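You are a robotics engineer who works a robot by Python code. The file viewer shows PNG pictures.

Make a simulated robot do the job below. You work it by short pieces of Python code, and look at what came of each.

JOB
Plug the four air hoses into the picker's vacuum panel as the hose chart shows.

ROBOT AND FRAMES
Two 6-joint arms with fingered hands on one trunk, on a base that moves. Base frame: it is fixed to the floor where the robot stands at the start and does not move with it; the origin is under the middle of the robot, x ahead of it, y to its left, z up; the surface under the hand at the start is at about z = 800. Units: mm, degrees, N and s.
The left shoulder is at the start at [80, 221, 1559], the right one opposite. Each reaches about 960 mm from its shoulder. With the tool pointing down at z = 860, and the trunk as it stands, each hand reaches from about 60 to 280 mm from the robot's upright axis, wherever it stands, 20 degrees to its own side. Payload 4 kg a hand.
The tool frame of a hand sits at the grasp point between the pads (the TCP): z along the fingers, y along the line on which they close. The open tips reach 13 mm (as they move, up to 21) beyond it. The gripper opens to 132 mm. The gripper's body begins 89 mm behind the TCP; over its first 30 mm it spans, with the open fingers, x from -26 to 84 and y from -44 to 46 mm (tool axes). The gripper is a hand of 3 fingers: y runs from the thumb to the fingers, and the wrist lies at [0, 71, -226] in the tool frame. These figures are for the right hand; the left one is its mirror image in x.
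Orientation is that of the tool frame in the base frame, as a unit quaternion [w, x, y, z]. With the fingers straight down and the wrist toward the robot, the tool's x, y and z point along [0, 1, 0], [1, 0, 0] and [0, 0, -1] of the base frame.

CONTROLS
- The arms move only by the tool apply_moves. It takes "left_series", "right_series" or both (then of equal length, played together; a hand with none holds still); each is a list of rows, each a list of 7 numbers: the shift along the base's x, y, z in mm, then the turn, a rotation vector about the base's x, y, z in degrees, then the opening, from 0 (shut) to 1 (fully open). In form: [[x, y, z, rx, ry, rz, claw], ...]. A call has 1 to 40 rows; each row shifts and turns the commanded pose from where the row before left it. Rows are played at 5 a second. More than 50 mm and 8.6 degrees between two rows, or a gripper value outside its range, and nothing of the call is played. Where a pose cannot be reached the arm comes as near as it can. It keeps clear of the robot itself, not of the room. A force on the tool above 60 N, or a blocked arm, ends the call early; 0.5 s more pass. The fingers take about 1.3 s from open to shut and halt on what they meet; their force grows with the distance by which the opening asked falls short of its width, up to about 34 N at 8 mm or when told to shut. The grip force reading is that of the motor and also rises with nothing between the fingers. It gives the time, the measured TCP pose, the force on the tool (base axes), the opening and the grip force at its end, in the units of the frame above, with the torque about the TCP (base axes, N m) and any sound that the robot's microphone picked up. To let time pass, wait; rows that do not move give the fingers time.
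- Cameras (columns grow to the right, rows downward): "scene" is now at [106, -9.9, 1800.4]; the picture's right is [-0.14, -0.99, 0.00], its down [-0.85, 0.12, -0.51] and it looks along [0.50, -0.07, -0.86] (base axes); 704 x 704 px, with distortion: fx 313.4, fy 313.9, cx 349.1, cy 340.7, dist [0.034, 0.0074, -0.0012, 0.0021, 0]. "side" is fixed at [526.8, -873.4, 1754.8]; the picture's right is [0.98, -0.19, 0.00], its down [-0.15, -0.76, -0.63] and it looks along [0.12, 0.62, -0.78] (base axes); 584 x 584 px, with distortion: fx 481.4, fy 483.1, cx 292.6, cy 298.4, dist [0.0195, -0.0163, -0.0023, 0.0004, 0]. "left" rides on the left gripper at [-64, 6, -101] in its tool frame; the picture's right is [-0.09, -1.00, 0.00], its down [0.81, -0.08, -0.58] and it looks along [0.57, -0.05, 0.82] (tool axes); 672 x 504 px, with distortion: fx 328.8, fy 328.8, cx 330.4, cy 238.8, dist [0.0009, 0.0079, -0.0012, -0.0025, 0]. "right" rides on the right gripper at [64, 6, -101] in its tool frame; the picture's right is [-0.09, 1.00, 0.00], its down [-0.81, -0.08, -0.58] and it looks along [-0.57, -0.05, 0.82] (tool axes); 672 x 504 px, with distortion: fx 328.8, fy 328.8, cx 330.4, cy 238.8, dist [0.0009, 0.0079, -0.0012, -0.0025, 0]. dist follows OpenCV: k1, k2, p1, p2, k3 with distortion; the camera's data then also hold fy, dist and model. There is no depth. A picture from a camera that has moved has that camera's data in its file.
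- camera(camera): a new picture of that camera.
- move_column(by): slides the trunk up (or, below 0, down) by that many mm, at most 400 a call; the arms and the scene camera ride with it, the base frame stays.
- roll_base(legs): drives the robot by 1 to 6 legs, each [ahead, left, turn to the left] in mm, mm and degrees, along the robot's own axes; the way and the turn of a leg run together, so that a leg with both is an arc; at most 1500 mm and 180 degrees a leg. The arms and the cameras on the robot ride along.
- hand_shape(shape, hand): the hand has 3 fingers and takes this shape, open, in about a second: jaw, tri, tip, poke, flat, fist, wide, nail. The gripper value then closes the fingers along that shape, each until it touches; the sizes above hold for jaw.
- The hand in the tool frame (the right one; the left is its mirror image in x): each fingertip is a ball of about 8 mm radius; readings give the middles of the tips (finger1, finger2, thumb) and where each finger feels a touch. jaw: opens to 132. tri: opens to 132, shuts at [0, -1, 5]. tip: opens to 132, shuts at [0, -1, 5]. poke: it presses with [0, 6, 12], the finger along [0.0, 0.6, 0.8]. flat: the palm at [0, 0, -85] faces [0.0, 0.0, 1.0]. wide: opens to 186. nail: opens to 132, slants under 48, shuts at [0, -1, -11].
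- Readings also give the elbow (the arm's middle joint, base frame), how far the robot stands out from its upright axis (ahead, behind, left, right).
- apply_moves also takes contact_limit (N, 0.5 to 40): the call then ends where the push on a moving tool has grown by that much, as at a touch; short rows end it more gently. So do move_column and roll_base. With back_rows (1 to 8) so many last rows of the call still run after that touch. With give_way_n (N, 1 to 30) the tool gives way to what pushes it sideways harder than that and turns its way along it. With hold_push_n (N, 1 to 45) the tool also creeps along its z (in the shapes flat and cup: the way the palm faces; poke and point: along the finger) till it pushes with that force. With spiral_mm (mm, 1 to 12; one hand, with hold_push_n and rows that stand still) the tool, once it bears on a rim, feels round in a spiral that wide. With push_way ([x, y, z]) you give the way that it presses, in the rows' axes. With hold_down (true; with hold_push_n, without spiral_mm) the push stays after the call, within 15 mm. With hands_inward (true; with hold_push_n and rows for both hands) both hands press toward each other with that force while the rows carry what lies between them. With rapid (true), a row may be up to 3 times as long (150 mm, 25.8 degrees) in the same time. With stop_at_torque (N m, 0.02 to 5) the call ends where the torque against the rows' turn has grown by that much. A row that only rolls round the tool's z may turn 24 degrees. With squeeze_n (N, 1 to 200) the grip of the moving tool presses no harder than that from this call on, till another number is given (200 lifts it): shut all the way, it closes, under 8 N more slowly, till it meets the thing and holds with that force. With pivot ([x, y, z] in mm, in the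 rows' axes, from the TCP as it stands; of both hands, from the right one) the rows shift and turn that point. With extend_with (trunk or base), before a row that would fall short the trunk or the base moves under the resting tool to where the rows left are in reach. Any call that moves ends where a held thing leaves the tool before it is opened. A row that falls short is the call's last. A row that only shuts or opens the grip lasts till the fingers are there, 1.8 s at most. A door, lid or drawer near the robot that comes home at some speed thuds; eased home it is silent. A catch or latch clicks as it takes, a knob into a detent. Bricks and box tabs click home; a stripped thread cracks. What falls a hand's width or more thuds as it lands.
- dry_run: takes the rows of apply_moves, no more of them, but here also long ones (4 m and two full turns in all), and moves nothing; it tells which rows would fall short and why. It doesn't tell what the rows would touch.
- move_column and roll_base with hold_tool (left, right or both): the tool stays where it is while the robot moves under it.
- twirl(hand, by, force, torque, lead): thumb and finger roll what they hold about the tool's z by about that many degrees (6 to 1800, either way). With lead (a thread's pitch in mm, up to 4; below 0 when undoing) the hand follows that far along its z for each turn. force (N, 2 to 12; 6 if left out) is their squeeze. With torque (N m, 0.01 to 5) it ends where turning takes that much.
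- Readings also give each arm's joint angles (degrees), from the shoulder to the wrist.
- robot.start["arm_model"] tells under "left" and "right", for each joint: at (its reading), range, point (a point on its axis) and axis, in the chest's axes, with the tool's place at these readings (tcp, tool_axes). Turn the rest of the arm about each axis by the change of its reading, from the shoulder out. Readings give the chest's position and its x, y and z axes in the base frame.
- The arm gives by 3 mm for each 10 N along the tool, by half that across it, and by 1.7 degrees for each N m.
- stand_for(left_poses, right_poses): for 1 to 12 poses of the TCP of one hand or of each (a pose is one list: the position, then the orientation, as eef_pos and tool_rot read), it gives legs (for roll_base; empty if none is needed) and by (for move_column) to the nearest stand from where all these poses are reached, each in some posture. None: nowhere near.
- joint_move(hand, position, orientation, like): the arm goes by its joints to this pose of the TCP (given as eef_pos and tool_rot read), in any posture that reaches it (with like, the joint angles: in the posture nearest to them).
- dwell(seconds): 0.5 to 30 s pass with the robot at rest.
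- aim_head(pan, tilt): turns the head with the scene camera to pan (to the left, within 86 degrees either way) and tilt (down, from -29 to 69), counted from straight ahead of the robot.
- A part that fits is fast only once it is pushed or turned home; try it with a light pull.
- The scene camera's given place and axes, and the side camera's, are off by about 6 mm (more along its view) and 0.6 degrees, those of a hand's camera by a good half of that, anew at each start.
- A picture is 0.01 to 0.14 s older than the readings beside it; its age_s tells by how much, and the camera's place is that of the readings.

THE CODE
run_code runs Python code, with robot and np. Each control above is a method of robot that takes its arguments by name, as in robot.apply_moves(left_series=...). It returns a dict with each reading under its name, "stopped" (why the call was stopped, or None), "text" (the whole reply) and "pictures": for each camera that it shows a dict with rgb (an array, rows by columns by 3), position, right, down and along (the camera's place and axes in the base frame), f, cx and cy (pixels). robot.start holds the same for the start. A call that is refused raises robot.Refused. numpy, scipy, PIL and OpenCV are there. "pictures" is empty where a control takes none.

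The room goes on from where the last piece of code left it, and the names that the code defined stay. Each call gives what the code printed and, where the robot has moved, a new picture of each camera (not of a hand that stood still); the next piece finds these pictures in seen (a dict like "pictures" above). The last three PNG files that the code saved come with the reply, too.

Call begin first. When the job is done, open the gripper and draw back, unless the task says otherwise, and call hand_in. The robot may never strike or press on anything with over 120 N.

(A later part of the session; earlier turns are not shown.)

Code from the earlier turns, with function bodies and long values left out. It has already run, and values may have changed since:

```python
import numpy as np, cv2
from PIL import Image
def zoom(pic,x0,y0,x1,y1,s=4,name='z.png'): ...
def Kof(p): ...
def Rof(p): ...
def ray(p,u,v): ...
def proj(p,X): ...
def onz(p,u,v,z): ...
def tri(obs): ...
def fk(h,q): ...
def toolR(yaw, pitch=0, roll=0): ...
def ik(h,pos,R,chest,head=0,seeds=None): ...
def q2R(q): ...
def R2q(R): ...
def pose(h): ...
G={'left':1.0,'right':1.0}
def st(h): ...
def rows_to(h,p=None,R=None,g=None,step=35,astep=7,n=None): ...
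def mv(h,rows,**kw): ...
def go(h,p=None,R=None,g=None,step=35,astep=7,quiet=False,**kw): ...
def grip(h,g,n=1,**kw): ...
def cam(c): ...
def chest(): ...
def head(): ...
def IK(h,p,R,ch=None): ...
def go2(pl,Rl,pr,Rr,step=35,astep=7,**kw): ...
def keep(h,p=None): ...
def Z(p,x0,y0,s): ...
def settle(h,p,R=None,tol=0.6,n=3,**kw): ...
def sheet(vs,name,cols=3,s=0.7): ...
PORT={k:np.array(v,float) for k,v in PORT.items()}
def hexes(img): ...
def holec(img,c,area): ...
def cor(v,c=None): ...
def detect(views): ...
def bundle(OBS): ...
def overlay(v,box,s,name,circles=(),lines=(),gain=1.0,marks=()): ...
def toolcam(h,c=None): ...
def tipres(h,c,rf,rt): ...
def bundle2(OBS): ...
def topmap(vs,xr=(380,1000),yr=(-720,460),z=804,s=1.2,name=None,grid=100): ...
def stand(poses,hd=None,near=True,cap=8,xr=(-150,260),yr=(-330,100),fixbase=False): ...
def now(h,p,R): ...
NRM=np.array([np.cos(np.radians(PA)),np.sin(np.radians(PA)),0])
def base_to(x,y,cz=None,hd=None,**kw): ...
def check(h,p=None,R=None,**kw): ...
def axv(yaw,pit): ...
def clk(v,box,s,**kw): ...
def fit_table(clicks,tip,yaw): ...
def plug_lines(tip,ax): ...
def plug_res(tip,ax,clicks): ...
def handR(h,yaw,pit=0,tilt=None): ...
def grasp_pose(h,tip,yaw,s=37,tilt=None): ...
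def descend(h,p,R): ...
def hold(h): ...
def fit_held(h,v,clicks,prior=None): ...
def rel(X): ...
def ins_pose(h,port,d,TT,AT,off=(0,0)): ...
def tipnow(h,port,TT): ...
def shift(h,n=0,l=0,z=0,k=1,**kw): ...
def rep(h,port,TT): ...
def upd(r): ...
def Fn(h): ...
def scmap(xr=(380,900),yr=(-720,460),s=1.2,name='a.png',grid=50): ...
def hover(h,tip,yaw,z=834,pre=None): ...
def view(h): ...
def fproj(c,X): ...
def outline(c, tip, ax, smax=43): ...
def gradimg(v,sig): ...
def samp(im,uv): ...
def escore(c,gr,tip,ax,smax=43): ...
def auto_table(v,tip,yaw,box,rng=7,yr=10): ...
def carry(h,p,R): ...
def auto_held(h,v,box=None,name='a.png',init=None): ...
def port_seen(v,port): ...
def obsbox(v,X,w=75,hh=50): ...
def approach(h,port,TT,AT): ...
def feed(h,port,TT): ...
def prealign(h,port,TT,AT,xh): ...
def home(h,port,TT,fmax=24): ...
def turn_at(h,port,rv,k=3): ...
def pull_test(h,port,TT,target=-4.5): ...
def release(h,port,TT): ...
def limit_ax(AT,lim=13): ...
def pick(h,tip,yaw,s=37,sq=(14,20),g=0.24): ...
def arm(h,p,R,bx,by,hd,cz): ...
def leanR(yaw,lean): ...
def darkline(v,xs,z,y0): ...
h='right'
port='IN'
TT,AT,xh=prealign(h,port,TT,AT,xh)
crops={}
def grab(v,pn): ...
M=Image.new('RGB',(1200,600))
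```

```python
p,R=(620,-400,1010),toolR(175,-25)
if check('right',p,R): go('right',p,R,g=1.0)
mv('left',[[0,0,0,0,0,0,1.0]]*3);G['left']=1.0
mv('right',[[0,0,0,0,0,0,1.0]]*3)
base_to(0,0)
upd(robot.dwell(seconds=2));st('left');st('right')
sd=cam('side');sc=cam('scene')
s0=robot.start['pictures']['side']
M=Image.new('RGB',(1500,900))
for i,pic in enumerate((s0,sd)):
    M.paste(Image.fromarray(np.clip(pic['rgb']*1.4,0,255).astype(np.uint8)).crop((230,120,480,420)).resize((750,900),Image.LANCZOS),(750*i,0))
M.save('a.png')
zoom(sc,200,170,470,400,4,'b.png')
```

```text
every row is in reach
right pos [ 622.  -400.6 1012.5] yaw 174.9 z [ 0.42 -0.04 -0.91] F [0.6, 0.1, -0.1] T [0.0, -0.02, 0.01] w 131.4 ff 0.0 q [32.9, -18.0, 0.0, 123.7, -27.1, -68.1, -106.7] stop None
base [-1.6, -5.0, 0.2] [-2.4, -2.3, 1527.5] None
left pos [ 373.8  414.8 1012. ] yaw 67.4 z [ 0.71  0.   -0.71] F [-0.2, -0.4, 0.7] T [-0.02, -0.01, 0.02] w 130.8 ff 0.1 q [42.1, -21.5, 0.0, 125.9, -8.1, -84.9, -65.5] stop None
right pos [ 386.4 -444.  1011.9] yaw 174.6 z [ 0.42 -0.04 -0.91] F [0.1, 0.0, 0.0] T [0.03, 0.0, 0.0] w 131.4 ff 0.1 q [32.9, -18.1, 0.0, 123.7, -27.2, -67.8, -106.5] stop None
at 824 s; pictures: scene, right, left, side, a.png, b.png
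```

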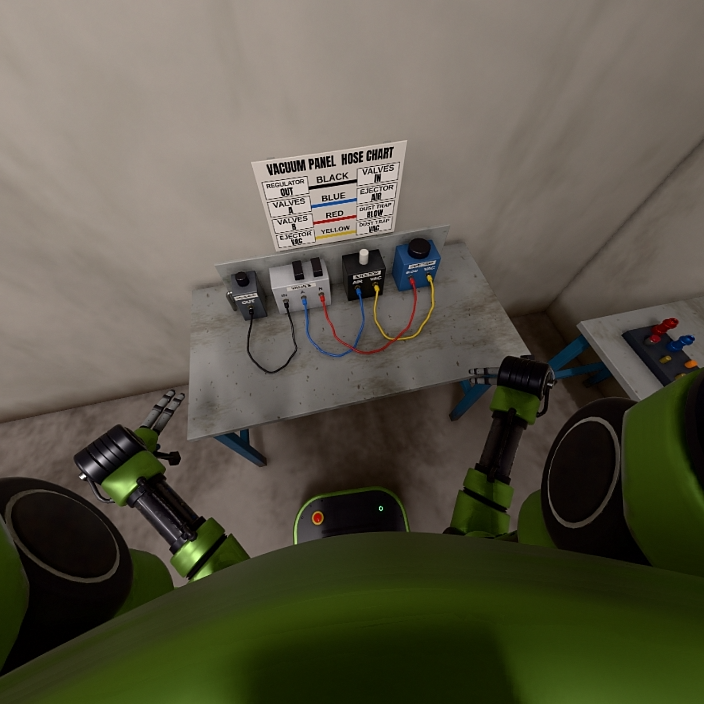

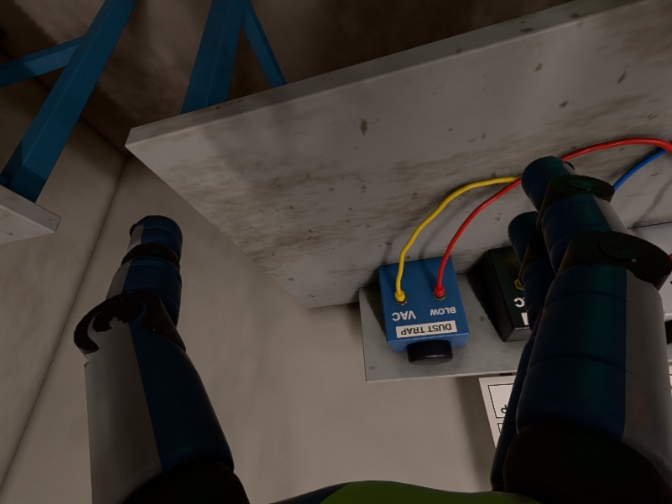

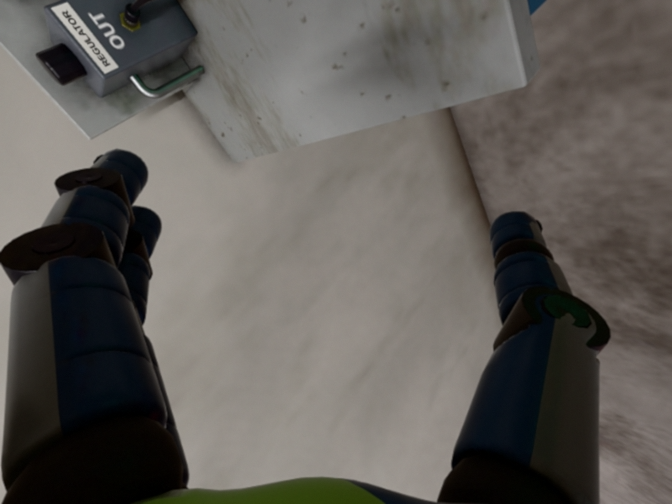

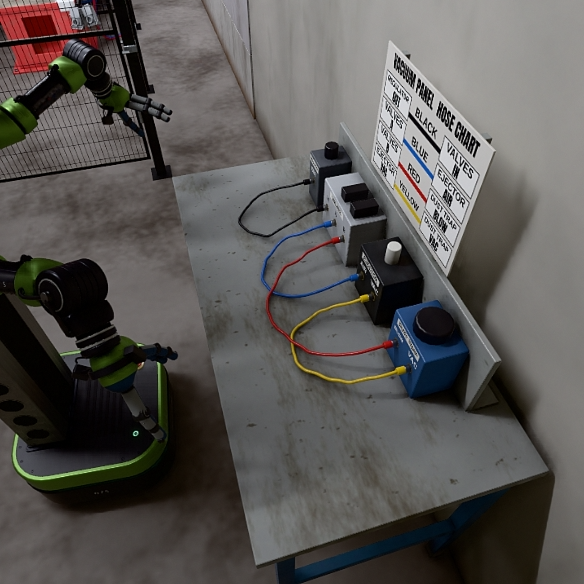

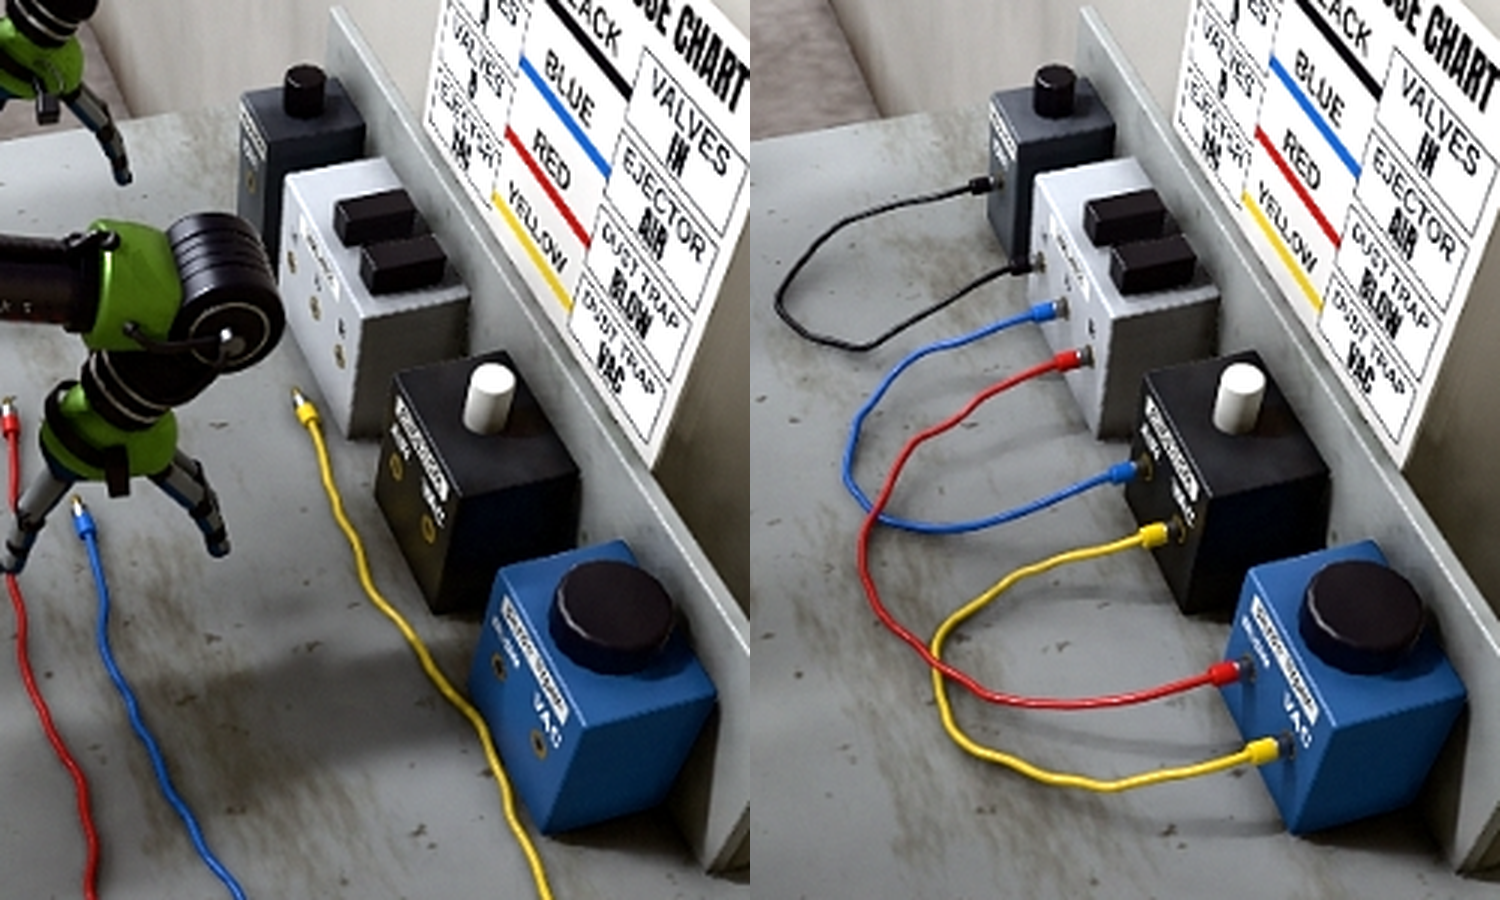

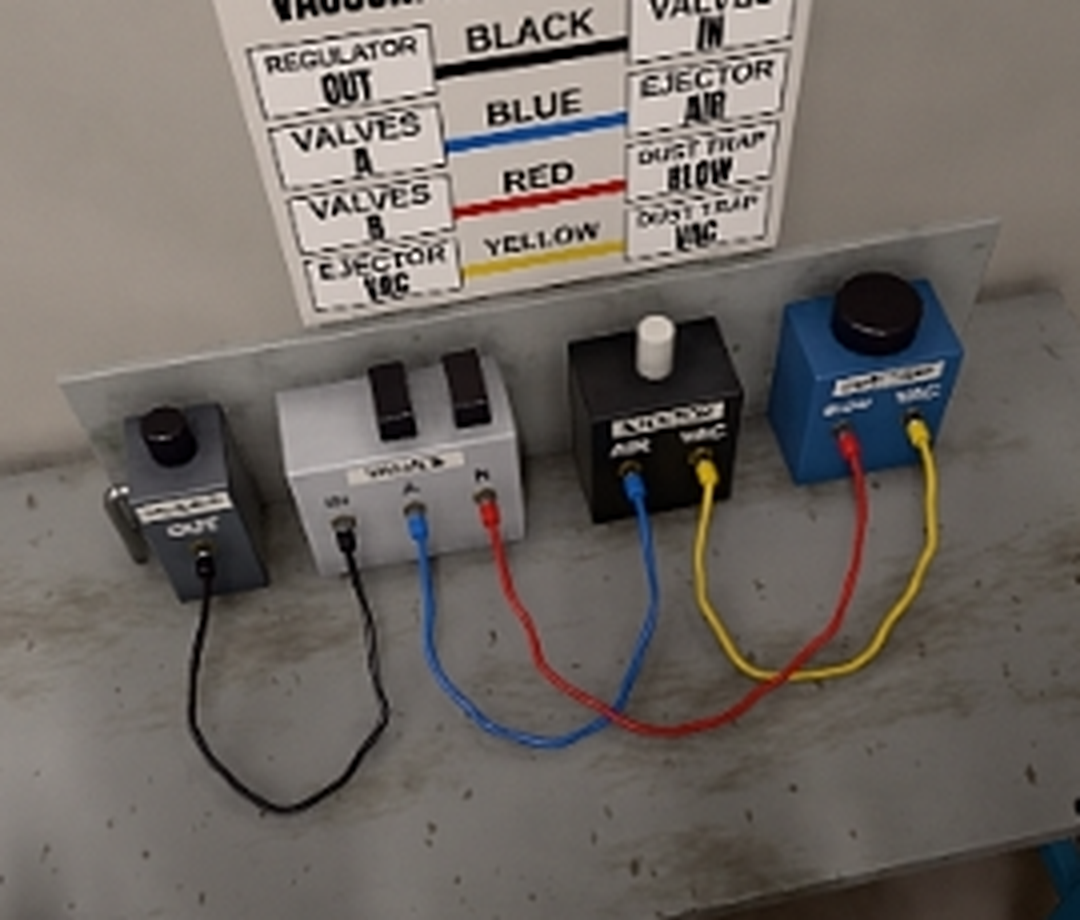

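Request:
hand_in()

```text
Handed in.
```

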